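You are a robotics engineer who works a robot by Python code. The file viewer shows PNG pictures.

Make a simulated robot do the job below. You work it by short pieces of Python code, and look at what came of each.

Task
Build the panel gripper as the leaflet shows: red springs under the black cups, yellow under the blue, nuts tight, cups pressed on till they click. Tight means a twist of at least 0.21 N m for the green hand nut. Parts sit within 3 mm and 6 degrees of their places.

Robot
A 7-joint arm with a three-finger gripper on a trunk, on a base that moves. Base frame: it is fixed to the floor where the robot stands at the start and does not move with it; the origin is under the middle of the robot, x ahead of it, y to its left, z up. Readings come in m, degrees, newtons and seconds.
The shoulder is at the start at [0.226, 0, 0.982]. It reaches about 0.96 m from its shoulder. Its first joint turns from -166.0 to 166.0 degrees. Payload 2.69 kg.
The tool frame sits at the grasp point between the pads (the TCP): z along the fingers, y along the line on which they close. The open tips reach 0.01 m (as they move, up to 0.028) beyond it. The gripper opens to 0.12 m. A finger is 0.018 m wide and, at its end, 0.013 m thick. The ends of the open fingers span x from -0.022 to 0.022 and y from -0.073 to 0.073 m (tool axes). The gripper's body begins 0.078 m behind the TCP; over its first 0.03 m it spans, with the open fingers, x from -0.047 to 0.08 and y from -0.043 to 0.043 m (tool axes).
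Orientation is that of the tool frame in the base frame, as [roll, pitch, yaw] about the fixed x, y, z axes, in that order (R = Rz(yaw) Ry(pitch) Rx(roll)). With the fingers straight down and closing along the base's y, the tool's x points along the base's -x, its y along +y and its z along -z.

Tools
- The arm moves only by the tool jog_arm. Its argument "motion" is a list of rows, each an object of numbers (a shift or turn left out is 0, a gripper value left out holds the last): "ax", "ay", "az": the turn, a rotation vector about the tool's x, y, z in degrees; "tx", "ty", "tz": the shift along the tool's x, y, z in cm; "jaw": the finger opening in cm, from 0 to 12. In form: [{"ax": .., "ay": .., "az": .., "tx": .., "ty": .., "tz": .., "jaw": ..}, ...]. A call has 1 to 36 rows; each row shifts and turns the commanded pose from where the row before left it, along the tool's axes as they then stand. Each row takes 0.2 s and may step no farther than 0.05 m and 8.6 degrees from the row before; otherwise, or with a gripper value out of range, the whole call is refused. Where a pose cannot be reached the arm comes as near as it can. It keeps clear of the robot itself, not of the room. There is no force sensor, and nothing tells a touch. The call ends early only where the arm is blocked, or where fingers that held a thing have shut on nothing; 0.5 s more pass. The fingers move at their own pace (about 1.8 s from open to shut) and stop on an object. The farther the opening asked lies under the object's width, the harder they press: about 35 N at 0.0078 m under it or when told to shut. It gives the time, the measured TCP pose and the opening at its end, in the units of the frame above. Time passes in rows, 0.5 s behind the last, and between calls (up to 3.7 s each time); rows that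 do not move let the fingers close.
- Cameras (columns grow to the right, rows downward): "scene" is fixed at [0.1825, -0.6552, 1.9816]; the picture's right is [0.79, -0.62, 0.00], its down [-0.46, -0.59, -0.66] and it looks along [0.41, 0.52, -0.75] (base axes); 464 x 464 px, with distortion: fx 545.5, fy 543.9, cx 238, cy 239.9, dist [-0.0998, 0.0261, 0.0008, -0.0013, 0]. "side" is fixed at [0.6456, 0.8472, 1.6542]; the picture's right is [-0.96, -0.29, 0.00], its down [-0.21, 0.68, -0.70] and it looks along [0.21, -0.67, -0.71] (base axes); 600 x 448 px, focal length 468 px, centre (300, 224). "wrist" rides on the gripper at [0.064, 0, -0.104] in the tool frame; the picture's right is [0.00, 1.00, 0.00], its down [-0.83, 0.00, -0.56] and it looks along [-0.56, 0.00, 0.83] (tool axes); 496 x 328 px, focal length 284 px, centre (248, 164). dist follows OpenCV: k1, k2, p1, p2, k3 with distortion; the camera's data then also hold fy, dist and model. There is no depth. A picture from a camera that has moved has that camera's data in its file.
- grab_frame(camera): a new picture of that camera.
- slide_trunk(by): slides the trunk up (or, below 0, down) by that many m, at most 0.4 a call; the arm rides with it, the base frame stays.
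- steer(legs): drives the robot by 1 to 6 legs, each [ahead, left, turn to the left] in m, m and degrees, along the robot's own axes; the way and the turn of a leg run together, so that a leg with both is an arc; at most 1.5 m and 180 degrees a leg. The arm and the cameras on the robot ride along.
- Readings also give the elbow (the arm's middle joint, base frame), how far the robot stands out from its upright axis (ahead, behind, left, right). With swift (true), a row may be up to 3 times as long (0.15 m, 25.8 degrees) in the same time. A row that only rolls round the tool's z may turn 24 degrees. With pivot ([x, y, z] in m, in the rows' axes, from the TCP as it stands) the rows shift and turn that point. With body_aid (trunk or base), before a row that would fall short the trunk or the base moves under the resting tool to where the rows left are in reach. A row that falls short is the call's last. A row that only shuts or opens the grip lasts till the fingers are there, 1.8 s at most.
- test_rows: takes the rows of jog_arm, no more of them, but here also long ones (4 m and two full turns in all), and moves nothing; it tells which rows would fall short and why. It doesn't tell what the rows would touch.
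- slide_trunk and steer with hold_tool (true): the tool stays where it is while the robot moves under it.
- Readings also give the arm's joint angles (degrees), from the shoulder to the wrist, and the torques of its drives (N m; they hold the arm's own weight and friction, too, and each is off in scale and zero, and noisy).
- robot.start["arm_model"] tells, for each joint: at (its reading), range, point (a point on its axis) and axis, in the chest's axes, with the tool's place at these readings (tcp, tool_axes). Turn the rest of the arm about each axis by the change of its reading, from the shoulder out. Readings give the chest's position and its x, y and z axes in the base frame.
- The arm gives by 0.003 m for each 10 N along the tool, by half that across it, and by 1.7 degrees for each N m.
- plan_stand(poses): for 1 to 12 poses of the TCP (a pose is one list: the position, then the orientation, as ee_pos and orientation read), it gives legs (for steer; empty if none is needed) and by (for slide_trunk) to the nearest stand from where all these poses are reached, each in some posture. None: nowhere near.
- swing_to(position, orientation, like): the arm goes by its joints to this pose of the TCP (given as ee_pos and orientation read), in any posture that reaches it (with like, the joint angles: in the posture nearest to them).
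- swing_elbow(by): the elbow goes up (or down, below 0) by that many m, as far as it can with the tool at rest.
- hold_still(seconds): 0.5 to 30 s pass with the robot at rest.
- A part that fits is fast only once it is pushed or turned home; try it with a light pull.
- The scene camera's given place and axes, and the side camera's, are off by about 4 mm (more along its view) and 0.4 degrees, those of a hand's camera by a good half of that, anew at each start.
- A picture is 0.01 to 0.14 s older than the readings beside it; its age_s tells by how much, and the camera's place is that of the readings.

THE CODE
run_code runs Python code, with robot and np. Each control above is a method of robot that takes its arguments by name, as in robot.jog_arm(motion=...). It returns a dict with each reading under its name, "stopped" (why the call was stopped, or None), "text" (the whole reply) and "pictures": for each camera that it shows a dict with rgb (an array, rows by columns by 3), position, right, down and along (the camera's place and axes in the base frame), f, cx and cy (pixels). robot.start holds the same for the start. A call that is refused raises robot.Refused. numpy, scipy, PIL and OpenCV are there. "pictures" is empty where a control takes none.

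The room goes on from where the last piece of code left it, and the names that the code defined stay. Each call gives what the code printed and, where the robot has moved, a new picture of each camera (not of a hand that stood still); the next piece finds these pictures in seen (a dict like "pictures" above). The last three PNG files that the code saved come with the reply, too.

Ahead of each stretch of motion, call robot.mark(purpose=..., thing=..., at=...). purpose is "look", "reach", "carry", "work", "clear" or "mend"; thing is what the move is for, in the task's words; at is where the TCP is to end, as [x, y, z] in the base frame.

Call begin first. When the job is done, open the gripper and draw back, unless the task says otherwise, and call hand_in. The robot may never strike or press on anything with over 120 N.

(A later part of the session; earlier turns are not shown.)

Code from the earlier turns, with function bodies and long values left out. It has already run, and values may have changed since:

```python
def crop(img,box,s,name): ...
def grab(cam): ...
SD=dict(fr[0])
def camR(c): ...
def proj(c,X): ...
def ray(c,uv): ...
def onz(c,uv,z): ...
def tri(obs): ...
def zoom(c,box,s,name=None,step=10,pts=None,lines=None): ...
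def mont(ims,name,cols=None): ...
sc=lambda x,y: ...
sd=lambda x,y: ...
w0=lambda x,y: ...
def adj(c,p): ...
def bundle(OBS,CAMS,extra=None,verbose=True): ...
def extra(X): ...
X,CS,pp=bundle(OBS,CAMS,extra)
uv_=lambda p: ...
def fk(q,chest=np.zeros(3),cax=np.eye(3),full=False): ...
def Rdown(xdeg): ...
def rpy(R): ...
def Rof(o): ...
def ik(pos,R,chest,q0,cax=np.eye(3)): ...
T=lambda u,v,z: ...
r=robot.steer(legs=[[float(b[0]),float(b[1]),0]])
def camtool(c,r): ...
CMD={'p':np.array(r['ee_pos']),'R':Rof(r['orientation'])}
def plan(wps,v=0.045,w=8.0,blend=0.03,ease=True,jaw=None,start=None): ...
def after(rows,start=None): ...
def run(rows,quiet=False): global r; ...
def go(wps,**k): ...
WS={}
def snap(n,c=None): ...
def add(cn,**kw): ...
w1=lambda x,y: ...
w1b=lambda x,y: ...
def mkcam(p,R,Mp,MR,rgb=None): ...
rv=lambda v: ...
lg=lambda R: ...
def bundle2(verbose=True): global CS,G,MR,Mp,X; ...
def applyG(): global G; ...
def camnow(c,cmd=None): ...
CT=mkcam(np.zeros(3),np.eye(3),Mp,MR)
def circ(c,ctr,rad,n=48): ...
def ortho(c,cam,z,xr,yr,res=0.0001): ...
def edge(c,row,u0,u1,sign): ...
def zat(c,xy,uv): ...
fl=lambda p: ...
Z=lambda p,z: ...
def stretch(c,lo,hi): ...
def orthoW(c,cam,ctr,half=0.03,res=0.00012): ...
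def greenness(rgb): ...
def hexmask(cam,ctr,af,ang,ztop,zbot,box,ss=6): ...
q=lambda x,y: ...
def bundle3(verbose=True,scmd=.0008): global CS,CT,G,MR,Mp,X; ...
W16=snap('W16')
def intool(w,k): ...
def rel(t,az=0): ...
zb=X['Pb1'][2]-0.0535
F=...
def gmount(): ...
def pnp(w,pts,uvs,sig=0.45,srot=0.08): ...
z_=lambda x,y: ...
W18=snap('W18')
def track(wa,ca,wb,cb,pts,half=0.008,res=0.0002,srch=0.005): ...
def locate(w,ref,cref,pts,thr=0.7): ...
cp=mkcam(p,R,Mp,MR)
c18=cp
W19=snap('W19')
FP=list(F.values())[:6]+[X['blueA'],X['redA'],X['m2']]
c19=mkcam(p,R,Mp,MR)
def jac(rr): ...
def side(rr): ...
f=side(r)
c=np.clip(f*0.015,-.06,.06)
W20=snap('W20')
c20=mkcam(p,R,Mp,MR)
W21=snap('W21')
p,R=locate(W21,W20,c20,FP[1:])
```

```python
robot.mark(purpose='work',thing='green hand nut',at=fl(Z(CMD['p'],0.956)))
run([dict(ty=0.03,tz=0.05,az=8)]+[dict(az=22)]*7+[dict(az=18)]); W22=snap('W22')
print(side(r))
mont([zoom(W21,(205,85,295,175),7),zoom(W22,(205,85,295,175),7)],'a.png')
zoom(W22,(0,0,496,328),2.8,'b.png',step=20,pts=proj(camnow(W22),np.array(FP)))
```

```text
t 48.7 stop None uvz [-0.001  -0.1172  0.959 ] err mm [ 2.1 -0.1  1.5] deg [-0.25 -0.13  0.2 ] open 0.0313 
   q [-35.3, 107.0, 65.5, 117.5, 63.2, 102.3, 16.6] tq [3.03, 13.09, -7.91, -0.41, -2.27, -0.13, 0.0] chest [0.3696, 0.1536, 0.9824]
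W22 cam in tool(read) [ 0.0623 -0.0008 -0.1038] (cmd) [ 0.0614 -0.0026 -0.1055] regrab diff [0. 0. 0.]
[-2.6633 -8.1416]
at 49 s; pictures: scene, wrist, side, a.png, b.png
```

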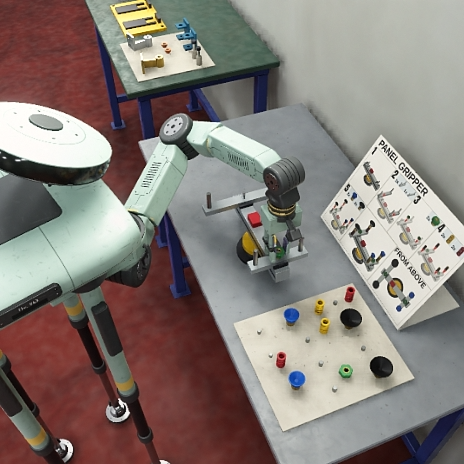

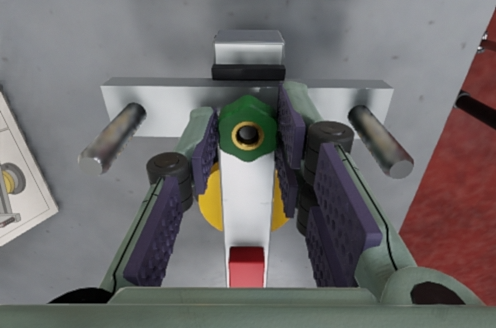

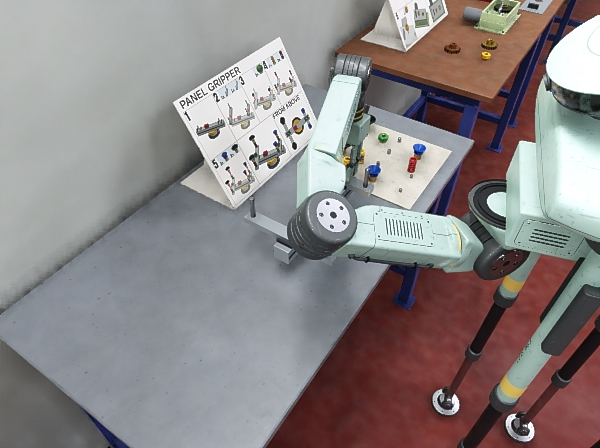

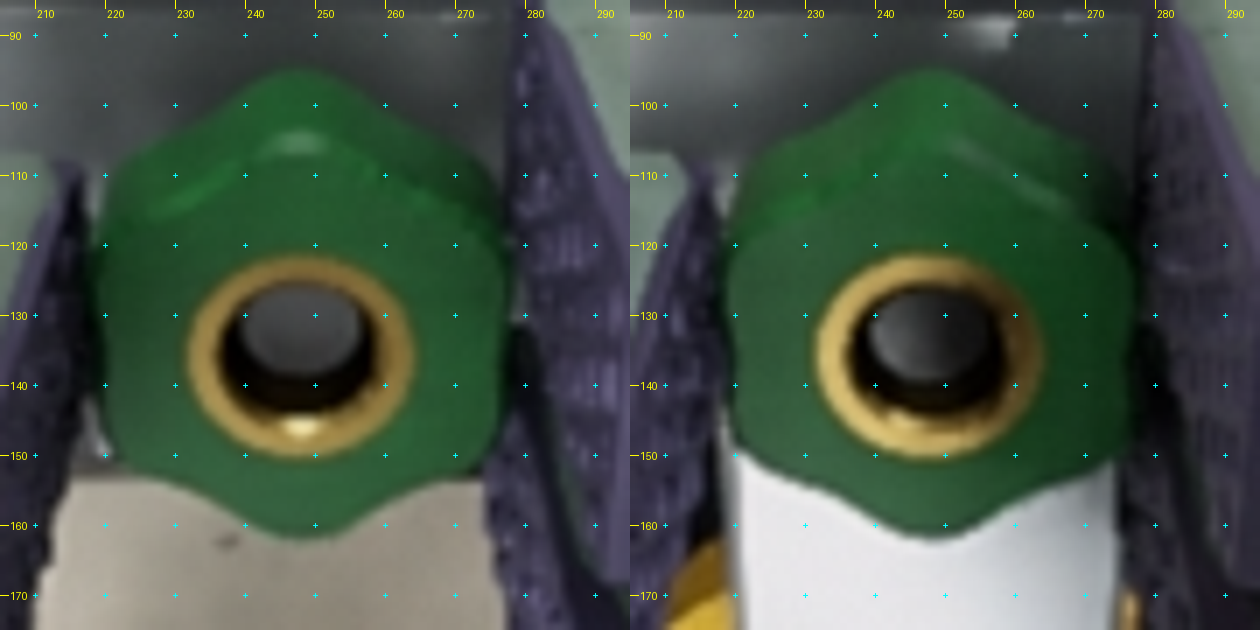

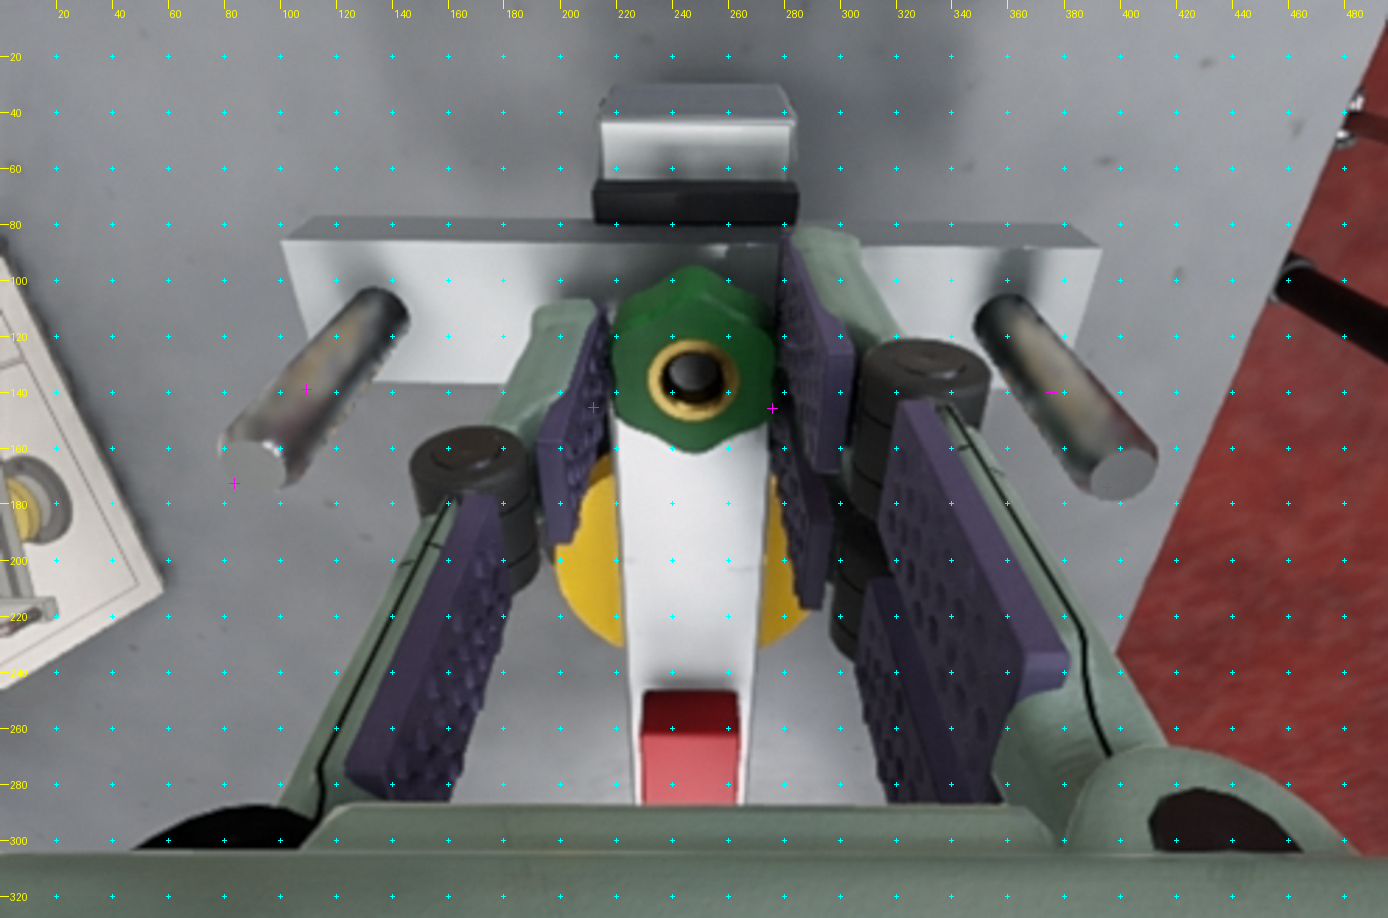

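```python
run([dict(tx=-0.02,ty=-0.09,tz=0.06,az=8)]+[dict(az=22)]*5+[dict(az=18),dict(az=10)]); W23=snap('W23')
print(side(r))
mont([zoom(stretch(w,0,140),(228,115,268,155),11) for w in (W21,W22,W23)],'a.png')
zoom(W23,(0,0,496,328),2.8,'b.png',step=20,pts=proj(camnow(W23),np.array(FP)))
for w,rw in ((W21,92),(W22,92)):
    e=[edge(w,rw,95,115,1),edge(w,rw,385,400,-1)]; a,b=[onz(CT,(u,rw+.5),0.0414) for u in e]; L=np.linalg.norm(a-b); print(e,L)
```

```text
t 50.7 stop None uvz [-0.0028 -0.1202  0.9598] err mm [-1.4 -2.4  2.9] deg [-0.1  -0.03 -0.  ] open 0.0313 
   q [-32.9, 102.5, 63.1, 117.5, 65.6, 106.8, 160.6] tq [0.7, 13.21, -7.78, -1.87, -0.5, 0.6, -0.04] chest [0.3693, 0.1535, 0.9824]
W23 cam in tool(read) [ 0.0649  0.0015 -0.1011] (cmd) [ 0.0632 -0.0006 -0.1039] regrab diff [0. 0. 0.]
[-2.9696  0.8326]
[np.float64(103.83870967741936), np.float64(393.95806451612907)] 0.15460357800646965
[np.float64(102.10351562500001), np.float64(393.09703504043125)] 0.1550729813541939
at 51 s; pictures: scene, wrist, side, a.png, b.png
```

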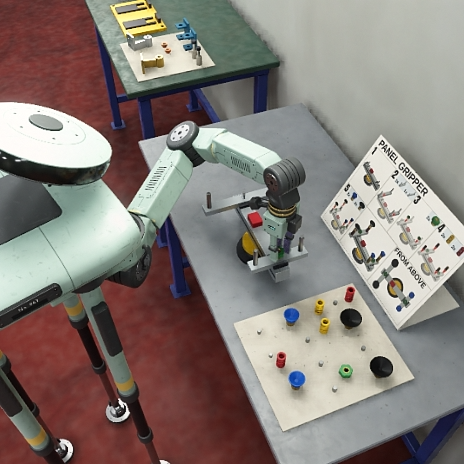

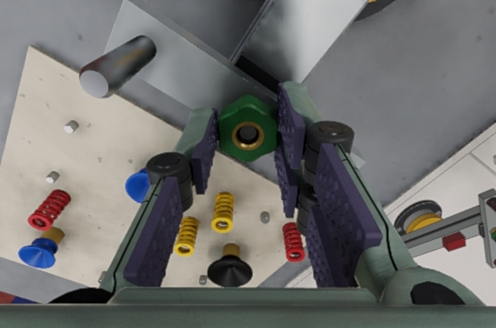

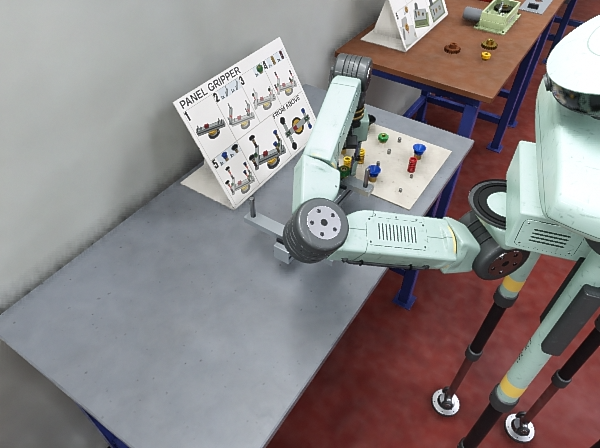

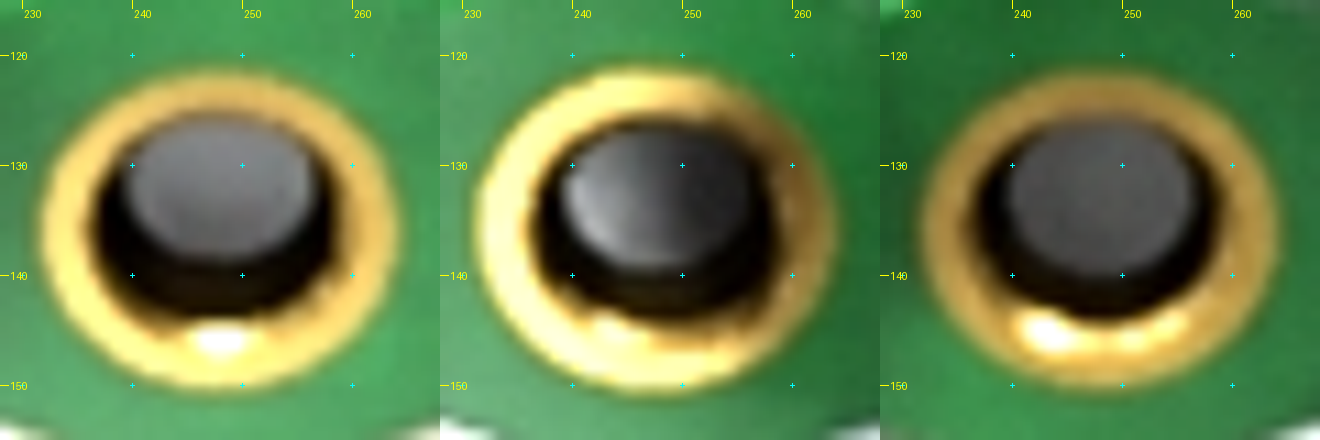

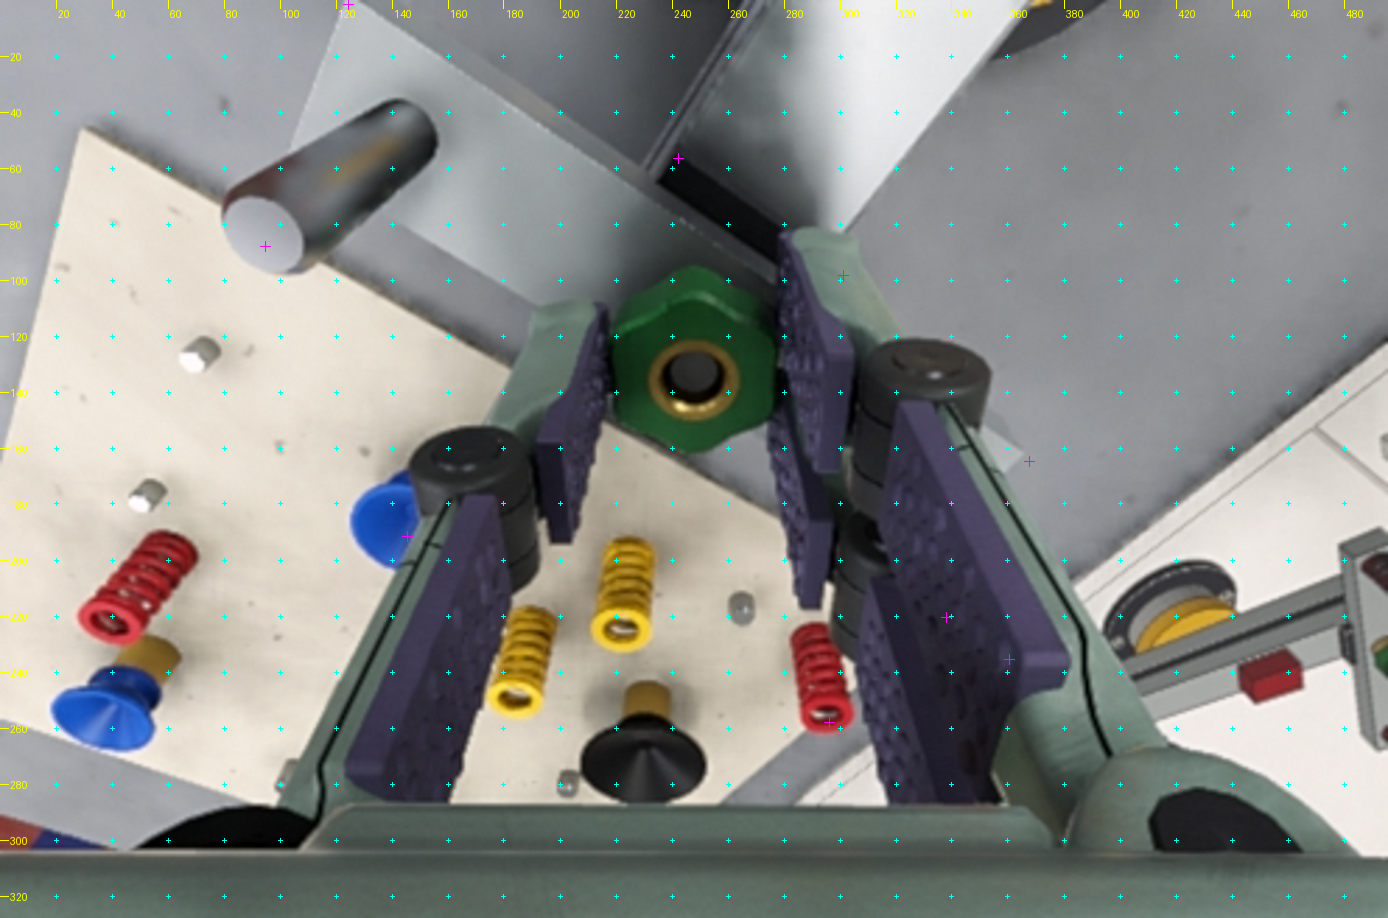

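```python
def roll(deg,step=24):
    n=int(np.ceil(abs(deg)/step+1-1e-9)); w=np.ones(n); w[0]=w[-1]=.5
    return [dict(az=float(a)) for a in deg*w/w.sum()]
rows=[dict(jaw=3.9),dict(tz=-0.15,tx=-0.03,az=-8)]+[dict(az=-23.9)]*13+[dict(az=-11.3)]+[dict(jaw=2.73)]
tt=robot.test_rows(motion=rows)['text']; print(tt)
if 'every row' in tt:
    run(rows); W24=snap('W24'); print(side(r))
    f=side(r); c=np.clip(f*0.01,-.06,.06)
    run([dict(tx=float(c[0]),ty=float(c[1]),tz=0.08,az=8)]+[dict(az=22)]*6+[dict(az=12)]); W25=snap('W25'); print(side(r))
    mont([zoom(stretch(w,0,160),(208,90,288,170),5.5) for w in (W23,W24,W25)],'a.png')
```

```text
every row is in reach
t 55.0 stop None uvz [-0.003  -0.1197  0.9597] err mm [-1.6 -1.5  1.3] deg [ 0.08 -0.12 -0.3 ] open 0.0313 
   q [-39.1, 116.8, 70.2, 117.4, 57.5, 93.6, -162.0] tq [0.85, 12.08, -8.08, -5.15, 0.41, -0.07, 0.0] chest [0.3688, 0.1537, 0.982]
W24 cam in tool(read) [ 0.0654  0.0011 -0.1031] (cmd) [ 0.0634  0.0001 -0.1045] regrab diff [0. 0. 0.]
[-0.5368 -1.652 ]
t 57.0 stop None uvz [-0.0028 -0.1175  0.9592] err mm [-0.5  0.5  1.6] deg [ 0.18 -0.26  0.1 ] open 0.0313 
   q [-34.6, 105.9, 65.1, 117.8, 64.1, 103.5, -16.1] tq [2.89, 12.51, -8.19, -2.53, -0.7, -0.84, 0.03] chest [0.3705, 0.1526, 0.9832]
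W25 cam in tool(read) [ 0.0639 -0.0024 -0.1036] (cmd) [ 0.0635 -0.0016 -0.1051] regrab diff [0. 0. 0.]
[-2.0889 -3.2251]
at 57 s; pictures: scene, wrist, side, a.png
```

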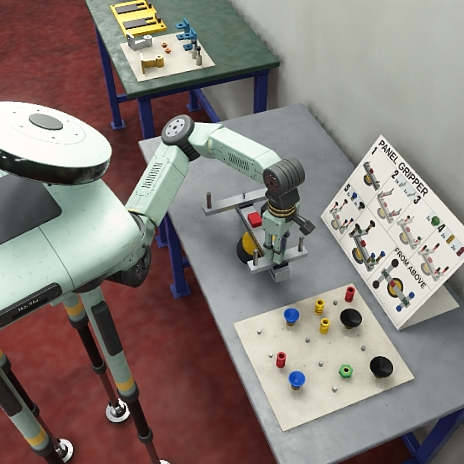

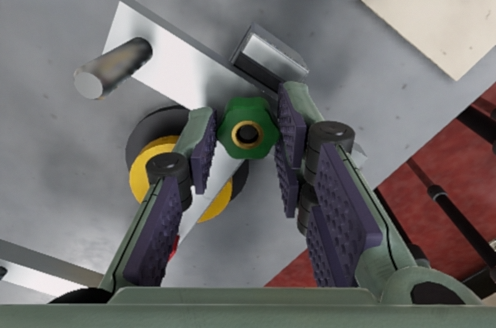

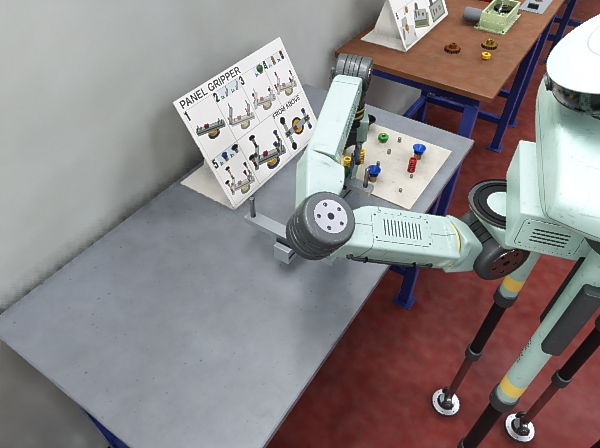

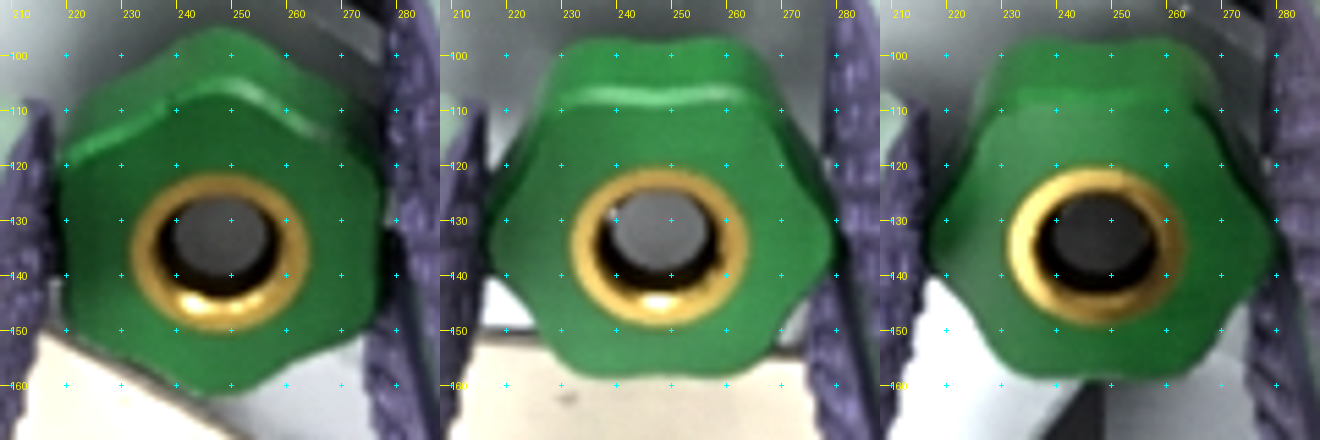

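```python
ims=[]
for k in range(2):
    run([dict(tz=0.04,az=8.5)]+[dict(az=23)]*3+[dict(az=13)]); w=snap('W26_%d'%k); print(side(r)); ims.append(zoom(stretch(w,0,160),(208,90,288,170),6))
    if r['joint torques'][6]>0.2: break
mont(ims,'a.png')
```

```text
t 58.4 stop None uvz [-0.0027 -0.1174  0.9576] err mm [-0.4  0.6  0.4] deg [ 0.  0. -0.] open 0.0313 
   q [-35.0, 107.2, 65.9, 117.4, 63.2, 102.3, 75.3] tq [1.71, 12.98, -8.03, -2.98, -0.44, -0.27, 0.01] chest [0.3691, 0.1542, 0.9828]
W26_0 cam in tool(read) [ 0.063  -0.0021 -0.1049] (cmd) [ 0.0633 -0.0014 -0.1053] regrab diff [0. 0. 0.]
[-1.6464  0.3472]
t 59.8 stop None uvz [-0.002  -0.1183  0.9572] err mm [-0.  -0.5  0.4] deg [-0.   0.  -0.4] open 0.0304 
   q [-33.3, 103.5, 64.1, 117.6, 65.2, 105.7, 164.2] tq [1.3, 14.08, -7.98, -3.04, 0.53, -0.47, 0.03] chest [0.3699, 0.1537, 0.9831]
W26_1 cam in tool(read) [ 0.0639 -0.0005 -0.1053] (cmd) [ 0.0634 -0.0002 -0.1057] regrab diff [0. 0. 0.]
[ 2.0684 -1.7746]
at 60 s; pictures: scene, wrist, side, a.png
```

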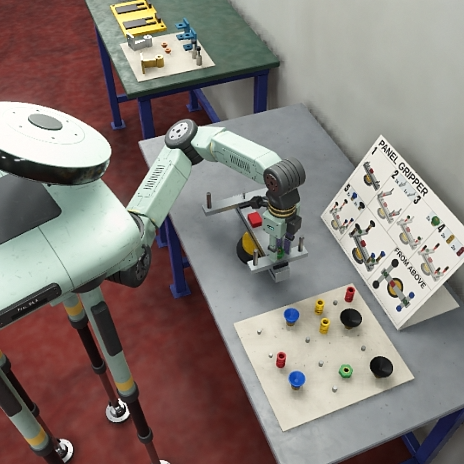

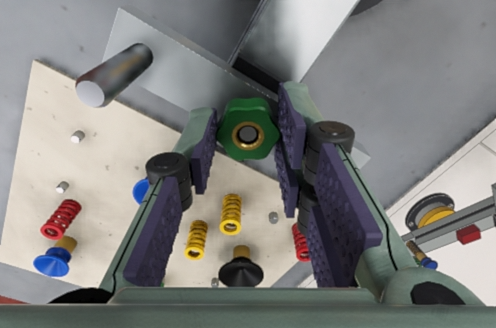

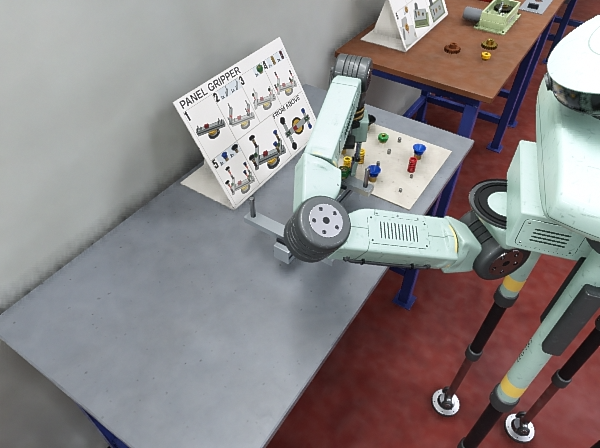

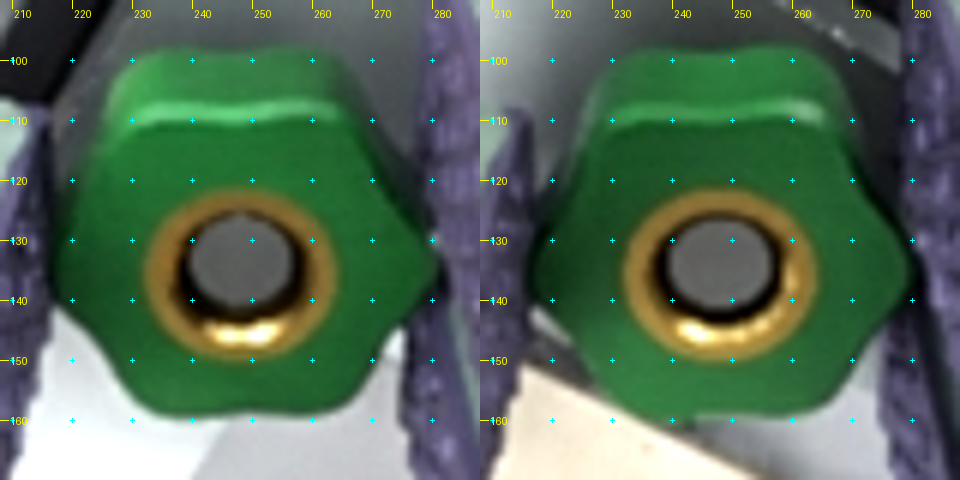

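```python
rows=[dict(jaw=3.9)]+roll(-210)+[dict(jaw=2.65)]
run(rows); W27=snap('W27'); print(side(r)); ims=[zoom(stretch(W27,0,160),(208,90,288,170),4)]
tot=0
for k in range(5):
    run([dict(az=20),dict(az=20)]); tot+=40; w=snap('W28_%d'%k); print(tot,side(r)); ims.append(zoom(stretch(w,0,160),(208,90,288,170),4))
    if r['joint torques'][6]>0.15 or r['stopped']: break
mont(ims,'a.png',3)
```

```text
t 63.7 stop None uvz [-0.0027 -0.1177  0.958 ] err mm [-0.5  0.3  1.2] deg [ 0.  -0.  -0.2] open 0.0304 
   q [-37.3, 111.8, 68.3, 117.6, 60.6, 97.8, -41.6] tq [2.03, 13.18, -8.72, -3.91, -0.52, -0.6, -0.06] chest [0.3697, 0.1542, 0.9811]
W27 cam in tool(read) [ 0.0652 -0.0019 -0.1029] (cmd) [ 0.0646 -0.0015 -0.1041] regrab diff [0. 0. 0.]
[-0.3064 -2.6629]
t 64.5 stop None uvz [-0.0023 -0.1179  0.9578] err mm [-0.2  0.   1. ] deg [ 0.12 -0.29  0.2 ] open 0.0304 
   q [-34.7, 106.4, 65.6, 117.7, 63.9, 103.0, -4.9] tq [2.62, 14.04, -9.51, -3.29, -1.02, -0.91, 0.06] chest [0.3698, 0.1543, 0.9816]
W28_0 cam in tool(read) [ 0.0643 -0.0026 -0.1039] (cmd) [ 0.0644 -0.002  -0.1048] regrab diff [0. 0. 0.]
40 [-2.8331 -4.0085]
t 65.3 stop None uvz [-0.0009 -0.1161  0.956 ] err mm [ 1.7  1.3 -0.8] deg [ 0.1 -0.2  0.2] open 0.0304 
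   q [-34.7, 106.1, 65.4, 117.7, 63.9, 103.1, 35.0] tq [1.54, 13.86, -9.84, -3.4, -0.22, -0.58, -0.03] chest [0.3698, 0.1541, 0.9811]
W28_1 cam in tool(read) [ 0.064  -0.0007 -0.1044] (cmd) [ 0.0624 -0.0013 -0.1034] regrab diff [0. 0. 0.]
80 [-1.9515  0.5633]
t 66.2 stop None uvz [-0.0011 -0.1165  0.9559] err mm [ 1.4  1.  -0.9] deg [-0.12 -0.34  0.2 ] open 0.0304 
   q [-34.7, 106.1, 65.2, 117.8, 64.0, 103.0, 75.0] tq [2.32, 14.24, -9.07, -2.99, -1.1, -0.01, 0.02] chest [0.3699, 0.1541, 0.9808]
W28_2 cam in tool(read) [ 0.065  -0.0018 -0.1046] (cmd) [ 0.064  -0.001  -0.1034] regrab diff [0. 0. 0.]
120 [-3.8645 -1.2694]
t 66.9 stop None uvz [-0.0033 -0.1176  0.9559] err mm [-1.   0.6 -0.9] deg [-0.04 -0.09 -0.1 ] open 0.0304 
   q [-34.6, 105.7, 65.1, 117.8, 64.0, 103.2, 115.2] tq [0.86, 14.28, -9.48, -3.34, -0.31, 0.37, -0.06] chest [0.3699, 0.1539, 0.9813]
W28_3 cam in tool(read) [ 0.0622  0.0004 -0.1055] (cmd) [ 0.0636  0.0006 -0.1045] regrab diff [0. 0. 0.]
160 [-1.6166 -1.0715]
t 67.8 stop None uvz [-0.0037 -0.1175  0.9557] err mm [-1.4  0.8 -1.1] deg [-0.31 -0.03 -0.1 ] open 0.0304 
   q [-34.6, 105.5, 65.0, 117.9, 64.1, 103.3, 155.1] tq [0.66, 14.12, -9.21, -2.85, -0.49, 0.55, -0.01] chest [0.3699, 0.1539, 0.9814]
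W28_4 cam in tool(read) [ 0.0613  0.0001 -0.104 ] (cmd) [ 0.0632 -0.0006 -0.1026] regrab diff [0. 0. 0.]
200 [-2.8364  0.5621]
at 68 s; pictures: scene, wrist, side, a.png
```

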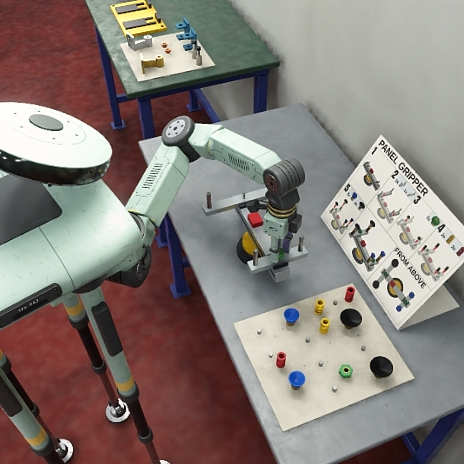

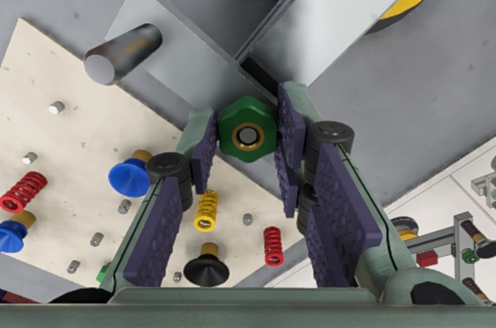

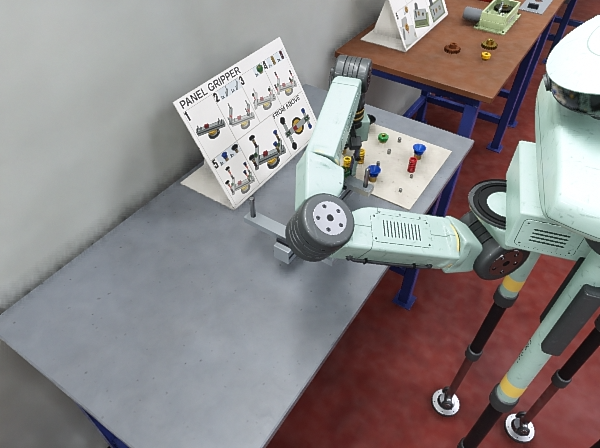

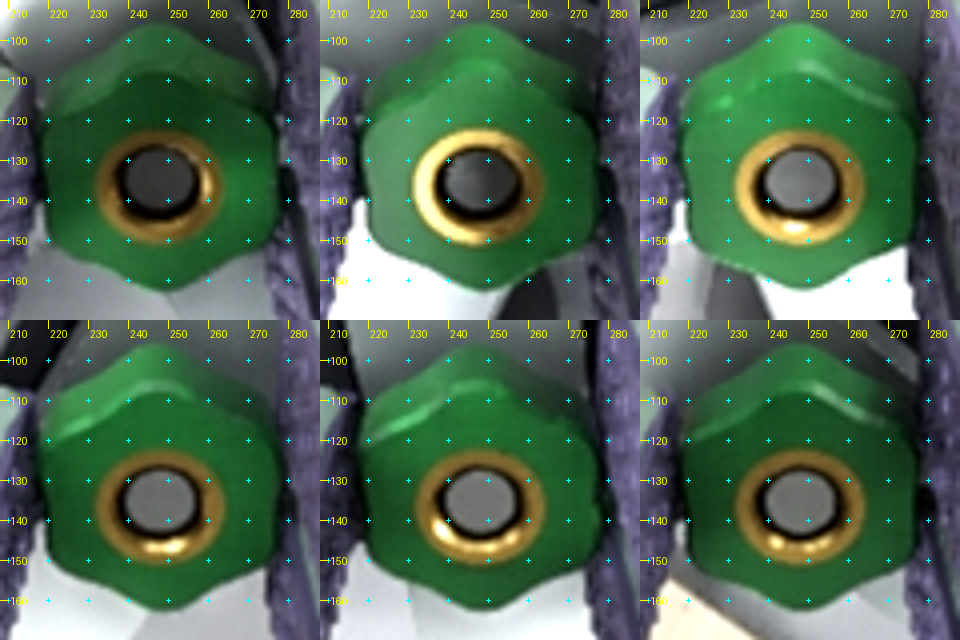

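```python
rows=[dict(jaw=3.9),dict(tx=-0.03,ty=0.01,tz=0.12,az=-8)]+[dict(az=-23.5)]*12+[dict(az=-10),dict(jaw=2.65)]
run(rows); W29=snap('W29'); print(side(r)); ims=[zoom(stretch(W29,0,160),(208,90,288,170),4)]
tot=0
for k in range(5):
    run([dict(az=20)]*3); tot+=60; w=snap('W30_%d'%k); print(tot,side(r)); ims.append(zoom(stretch(w,0,160),(208,90,288,170),4))
    if r['joint torques'][6]>0.15 or r['stopped']: break
mont(ims,'a.png',3)
```

```text
t 72.1 stop None uvz [-0.0032 -0.1183  0.9574] err mm [-1.4  0.1  1.8] deg [ 0.06  0.08 -0.  ] open 0.0313 
   q [-38.0, 113.6, 69.3, 117.7, 59.5, 95.8, -141.1] tq [0.99, 12.76, -8.23, -5.26, 0.53, -0.33, 0.0] chest [0.37, 0.1539, 0.9823]
W29 cam in tool(read) [ 0.0638  0.0007 -0.1031] (cmd) [ 0.0631 -0.0003 -0.1049] regrab diff [0. 0. 0.]
[-0.6173 -2.325 ]
t 73.1 stop None uvz [-0.0038 -0.1168  0.9564] err mm [-1.6  1.7  0.8] deg [0.22 0.18 0.1 ] open 0.0313 
   q [-34.6, 106.1, 65.4, 117.6, 63.7, 103.3, -85.0] tq [1.75, 13.36, -8.83, -4.84, 1.04, -0.72, 0.04] chest [0.3701, 0.1537, 0.9817]
W30_0 cam in tool(read) [ 0.0639  0.0005 -0.1045] (cmd) [ 0.0626 -0.0009 -0.1051] regrab diff [0. 0. 0.]
60 [-4.4185 -2.0718]
t 74.1 stop None uvz [-0.0026 -0.1172  0.9565] err mm [-0.6  1.   0.9] deg [ 0.59  0.16 -0.  ] open 0.0313 
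   q [-34.6, 106.4, 65.7, 117.4, 63.6, 103.2, -24.7] tq [2.05, 13.55, -8.99, -4.29, 0.38, -1.03, 0.01] chest [0.3702, 0.1537, 0.9819]
W30_1 cam in tool(read) [ 0.0639 -0.0022 -0.1052] (cmd) [ 0.0638 -0.0019 -0.1054] regrab diff [0. 0. 0.]
120 [-3.9817  0.0007]
t 75.2 stop None uvz [-0.0023 -0.1176  0.9563] err mm [-0.4  0.5  0.7] deg [ 0.15 -0.48 -0.  ] open 0.0313 
   q [-34.6, 106.0, 65.4, 117.8, 64.2, 103.2, 35.1] tq [2.94, 13.39, -8.77, -2.92, -1.14, -0.51, 0.06] chest [0.3711, 0.1523, 0.9822]
W30_2 cam in tool(read) [ 0.0627 -0.0003 -0.1041] (cmd) [ 0.0632  0.0008 -0.1044] regrab diff [0. 0. 0.]
180 [-3.7828 -2.4988]
t 76.3 stop None uvz [-0.0017 -0.1182  0.9556] err mm [ 0.  -0.3  0. ] deg [ 0.09 -0.11 -0.2 ] open 0.0307 
   q [-34.4, 105.9, 65.4, 117.6, 64.0, 103.3, 95.3] tq [2.19, 14.36, -9.64, -4.06, -0.28, -0.46, 0.03] chest [0.3705, 0.154, 0.9815]
W30_3 cam in tool(read) [ 0.0622 -0.0001 -0.1051] (cmd) [ 0.0623 -0.0004 -0.105 ] regrab diff [0. 0. 0.]
240 [-0.7512  1.5455]
t 77.3 stop None uvz [-0.0033 -0.1176  0.956 ] err mm [-1.3  0.8  0.4] deg [-0.05 -0.13  0.1 ] open 0.0307 
   q [-34.5, 105.4, 65.2, 118.0, 64.3, 103.3, 154.9] tq [0.96, 14.31, -9.19, -4.26, 0.14, 0.0, -0.04] chest [0.3701, 0.153, 0.9827]
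W30_4 cam in tool(read) [ 0.0624  0.0011 -0.1026] (cmd) [ 0.0639  0.     -0.1029] regrab diff [0. 0. 0.]
300 [ 0.0733 -0.7782]
at 77 s; pictures: scene, wrist, side, a.png
```

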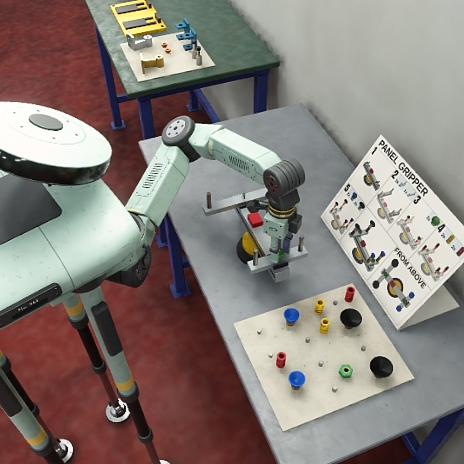

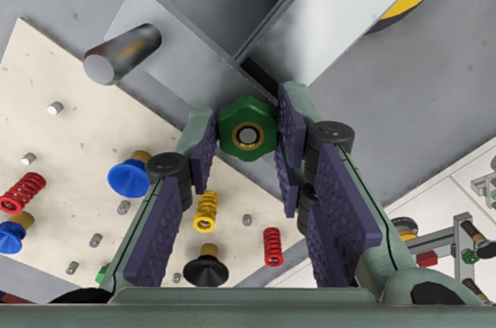

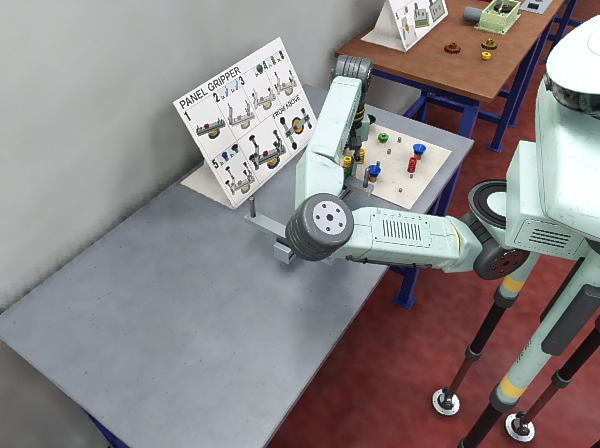

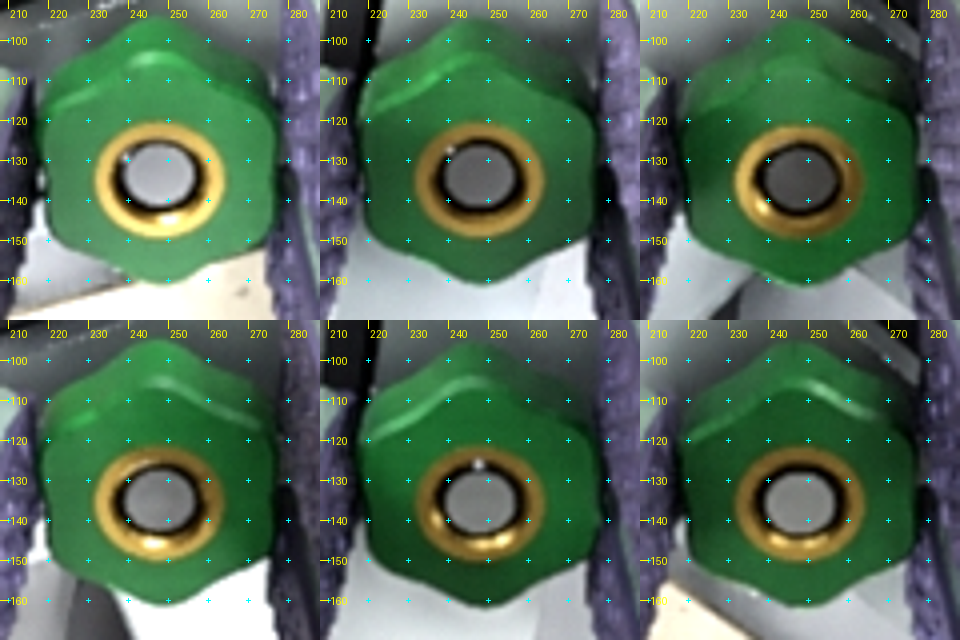

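```python
s2=grab('scene'); c=CS['SC']
L=[circ(c,Z(X['st2'],zb),0.009),circ(c,X['st2'],0.016)]
mont([zoom(s2,(262,238,296,272),18),zoom(s2,(262,238,296,272),18,lines=L)],'a.png')
c=CS['W16']; nb=X['nutB']
mont([zoom(W16,(253,243,283,273),20),zoom(W16,(253,243,283,273),20,lines=[circ(c,Z(nb,0.8232),0.009),circ(c,nb,0.016)]),zoom(SD,(371,126,396,151),24),zoom(SD,(371,126,396,151),24,lines=[circ(CS['SD'],Z(nb,0.8232),0.009),circ(CS['SD'],nb,0.016)])],'b.png',2)
mont([zoom(stretch(w,0,200),(228,115,268,155),9) for w in (W21,W23,WS['W26_1'],WS['W28_4'],WS['W30_2'],WS['W30_4'])],'c.png',3)
print(X['st2'],X['Pb1'],X['bc3'],X['m1'],X['nutB'],X['Sh'],X['Sp1'])
```

```text
[ 0.8022 -0.0317  0.9397] [ 0.8619 -0.0497  0.9721] [0.8967 0.2164 0.9019] [ 0.6295 -0.0689  0.8233] [ 0.747  -0.3419  0.8459] [1.0877 0.2517 0.8354] [1.0926 0.3132 0.888 ]
at 77 s; pictures: a.png, b.png, c.png
```

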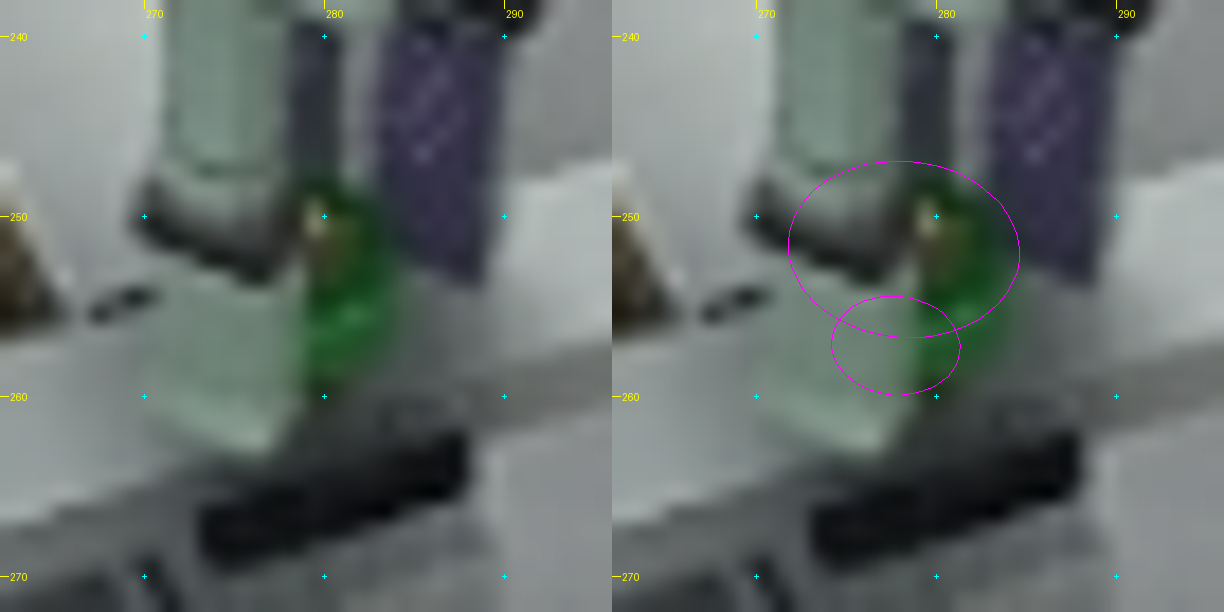

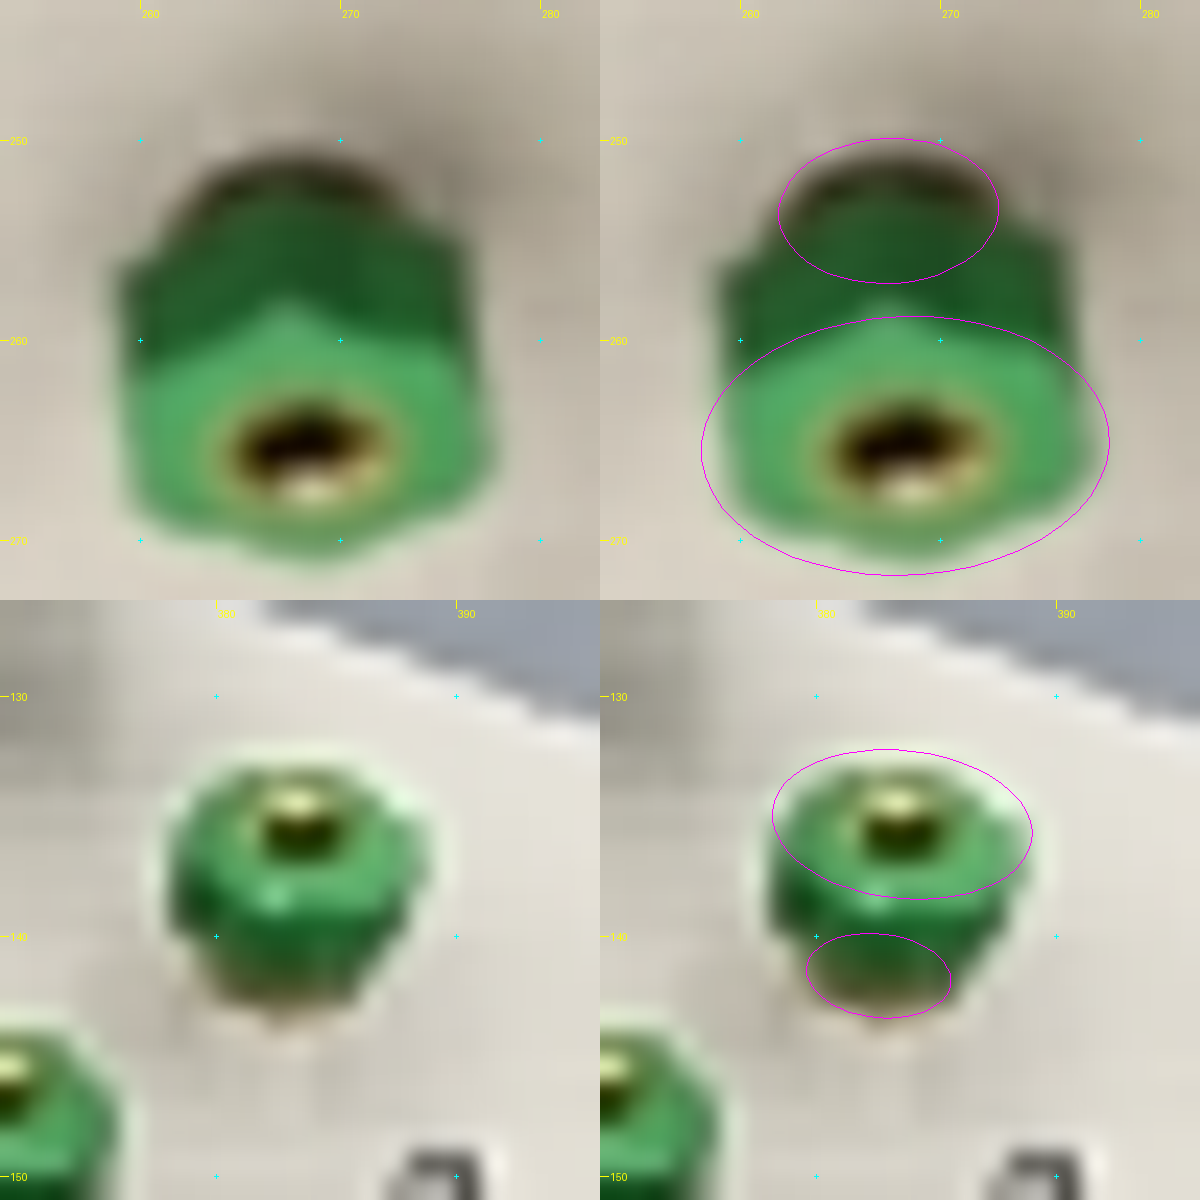

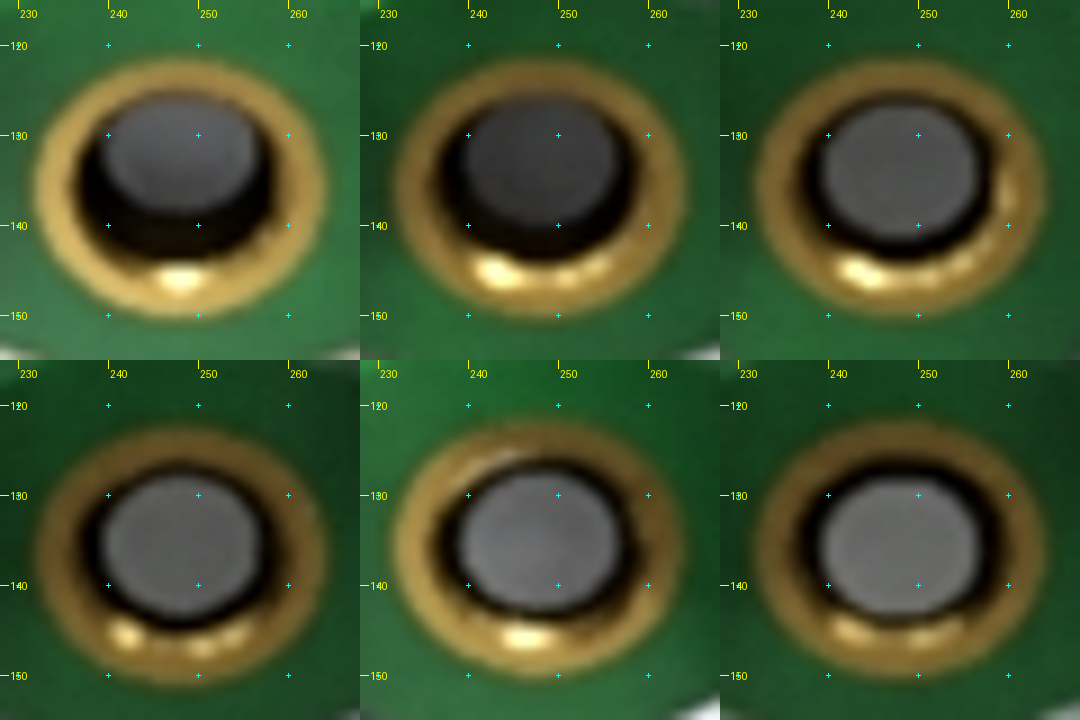

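```python
rows=[dict(jaw=3.9),dict(tz=0.15,az=-8)]+[dict(az=-23.5)]*12+[dict(az=-10),dict(jaw=2.65)]
run(rows); W31=snap('W31'); print(side(r)); ims=[zoom(stretch(W31,0,160),(208,90,288,170),4)]
tot=0
for k in range(5):
    run([dict(az=20)]*3); tot+=60; w=snap('W32_%d'%k); print(tot,side(r)); ims.append(zoom(stretch(w,0,160),(208,90,288,170),4))
    if r['joint torques'][6]>0.15 or r['stopped']: break
mont(ims,'a.png',3)
```

```text
t 81.9 stop None uvz [-0.0045 -0.1186  0.9544] err mm [-2.8  0.2  0.3] deg [-0.06 -0.08 -0.1 ] open 0.031 
   q [-38.0, 113.3, 69.3, 118.0, 59.8, 95.8, -141.1] tq [0.58, 12.59, -8.41, -4.71, 0.2, -0.14, -0.03] chest [0.3699, 0.1531, 0.9823]
W31 cam in tool(read) [ 0.065   0.0025 -0.1041] (cmd) [ 0.0636  0.     -0.1044] regrab diff [0. 0. 0.]
[-0.3895 -0.9026]
t 83.1 stop None uvz [-0.0026 -0.1177  0.9548] err mm [-0.7  0.5  0.7] deg [-0.09  0.11 -0.4 ] open 0.031 
   q [-34.7, 105.5, 65.4, 117.9, 64.1, 103.3, -84.5] tq [0.79, 13.55, -9.29, -4.57, 0.8, -0.49, 0.04] chest [0.3698, 0.154, 0.9829]
W32_0 cam in tool(read) [ 0.0648  0.0004 -0.103 ] (cmd) [ 0.0643  0.0002 -0.1036] regrab diff [0. 0. 0.]
60 [-3.4282 -1.2596]
t 84.1 stop None uvz [-0.0015 -0.1169  0.954 ] err mm [ 0.6  0.9 -0.1] deg [ 0.13 -0.05 -0.5 ] open 0.031 
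   q [-34.5, 105.3, 65.4, 117.9, 64.3, 103.5, -24.6] tq [2.54, 13.8, -9.21, -3.98, 0.32, -1.08, 0.09] chest [0.3705, 0.1531, 0.9829]
W32_1 cam in tool(read) [ 0.0639 -0.0001 -0.1036] (cmd) [ 0.0635 -0.0003 -0.1034] regrab diff [0. 0. 0.]
120 [-4.0571 -0.2804]
t 85.1 stop None uvz [-0.0013 -0.117   0.9547] err mm [0.7 0.8 0.6] deg [ 0.22 -0.04 -0.3 ] open 0.031 
   q [-34.3, 105.0, 65.3, 117.9, 64.7, 103.7, 35.0] tq [2.95, 12.88, -9.33, -2.6, -1.08, -1.21, 0.01] chest [0.3707, 0.1532, 0.9828]
W32_2 cam in tool(read) [ 0.0625 -0.0007 -0.1034] (cmd) [ 0.0618 -0.0007 -0.1038] regrab diff [0. 0. 0.]
180 [-5.8105 -0.8092]
t 86.0 stop None uvz [-0.0012 -0.1176  0.9537] err mm [ 0.7  0.2 -0.4] deg [-0.04 -0.4  -0.1 ] open 0.031 
   q [-34.6, 105.5, 65.4, 118.1, 64.6, 103.2, 94.8] tq [2.0, 14.02, -9.37, -2.87, -0.83, 0.06, 0.03] chest [0.3709, 0.1527, 0.9826]
W32_3 cam in tool(read) [ 0.0631  0.0005 -0.1029] (cmd) [ 0.0631  0.0009 -0.1021] regrab diff [0. 0. 0.]
240 [-3.0499 -0.2353]
t 87.6 stop None uvz [-0.0025 -0.1179  0.9534] err mm [-0.7  0.3 -0.7] deg [-0.09 -0.04  0.4 ] open 0.0308 
   q [-34.7, 105.4, 65.3, 118.3, 64.5, 103.2, 154.5] tq [0.75, 14.63, -11.31, -3.61, -0.36, 0.35, 0.22] chest [0.3705, 0.1532, 0.9815]
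W32_4 cam in tool(read) [ 0.0639  0.0001 -0.104 ] (cmd) [ 0.0646 -0.0008 -0.1032] regrab diff [0. 0. 0.]
300 [-1.945   0.4019]
at 88 s; pictures: scene, wrist, side, a.png
```

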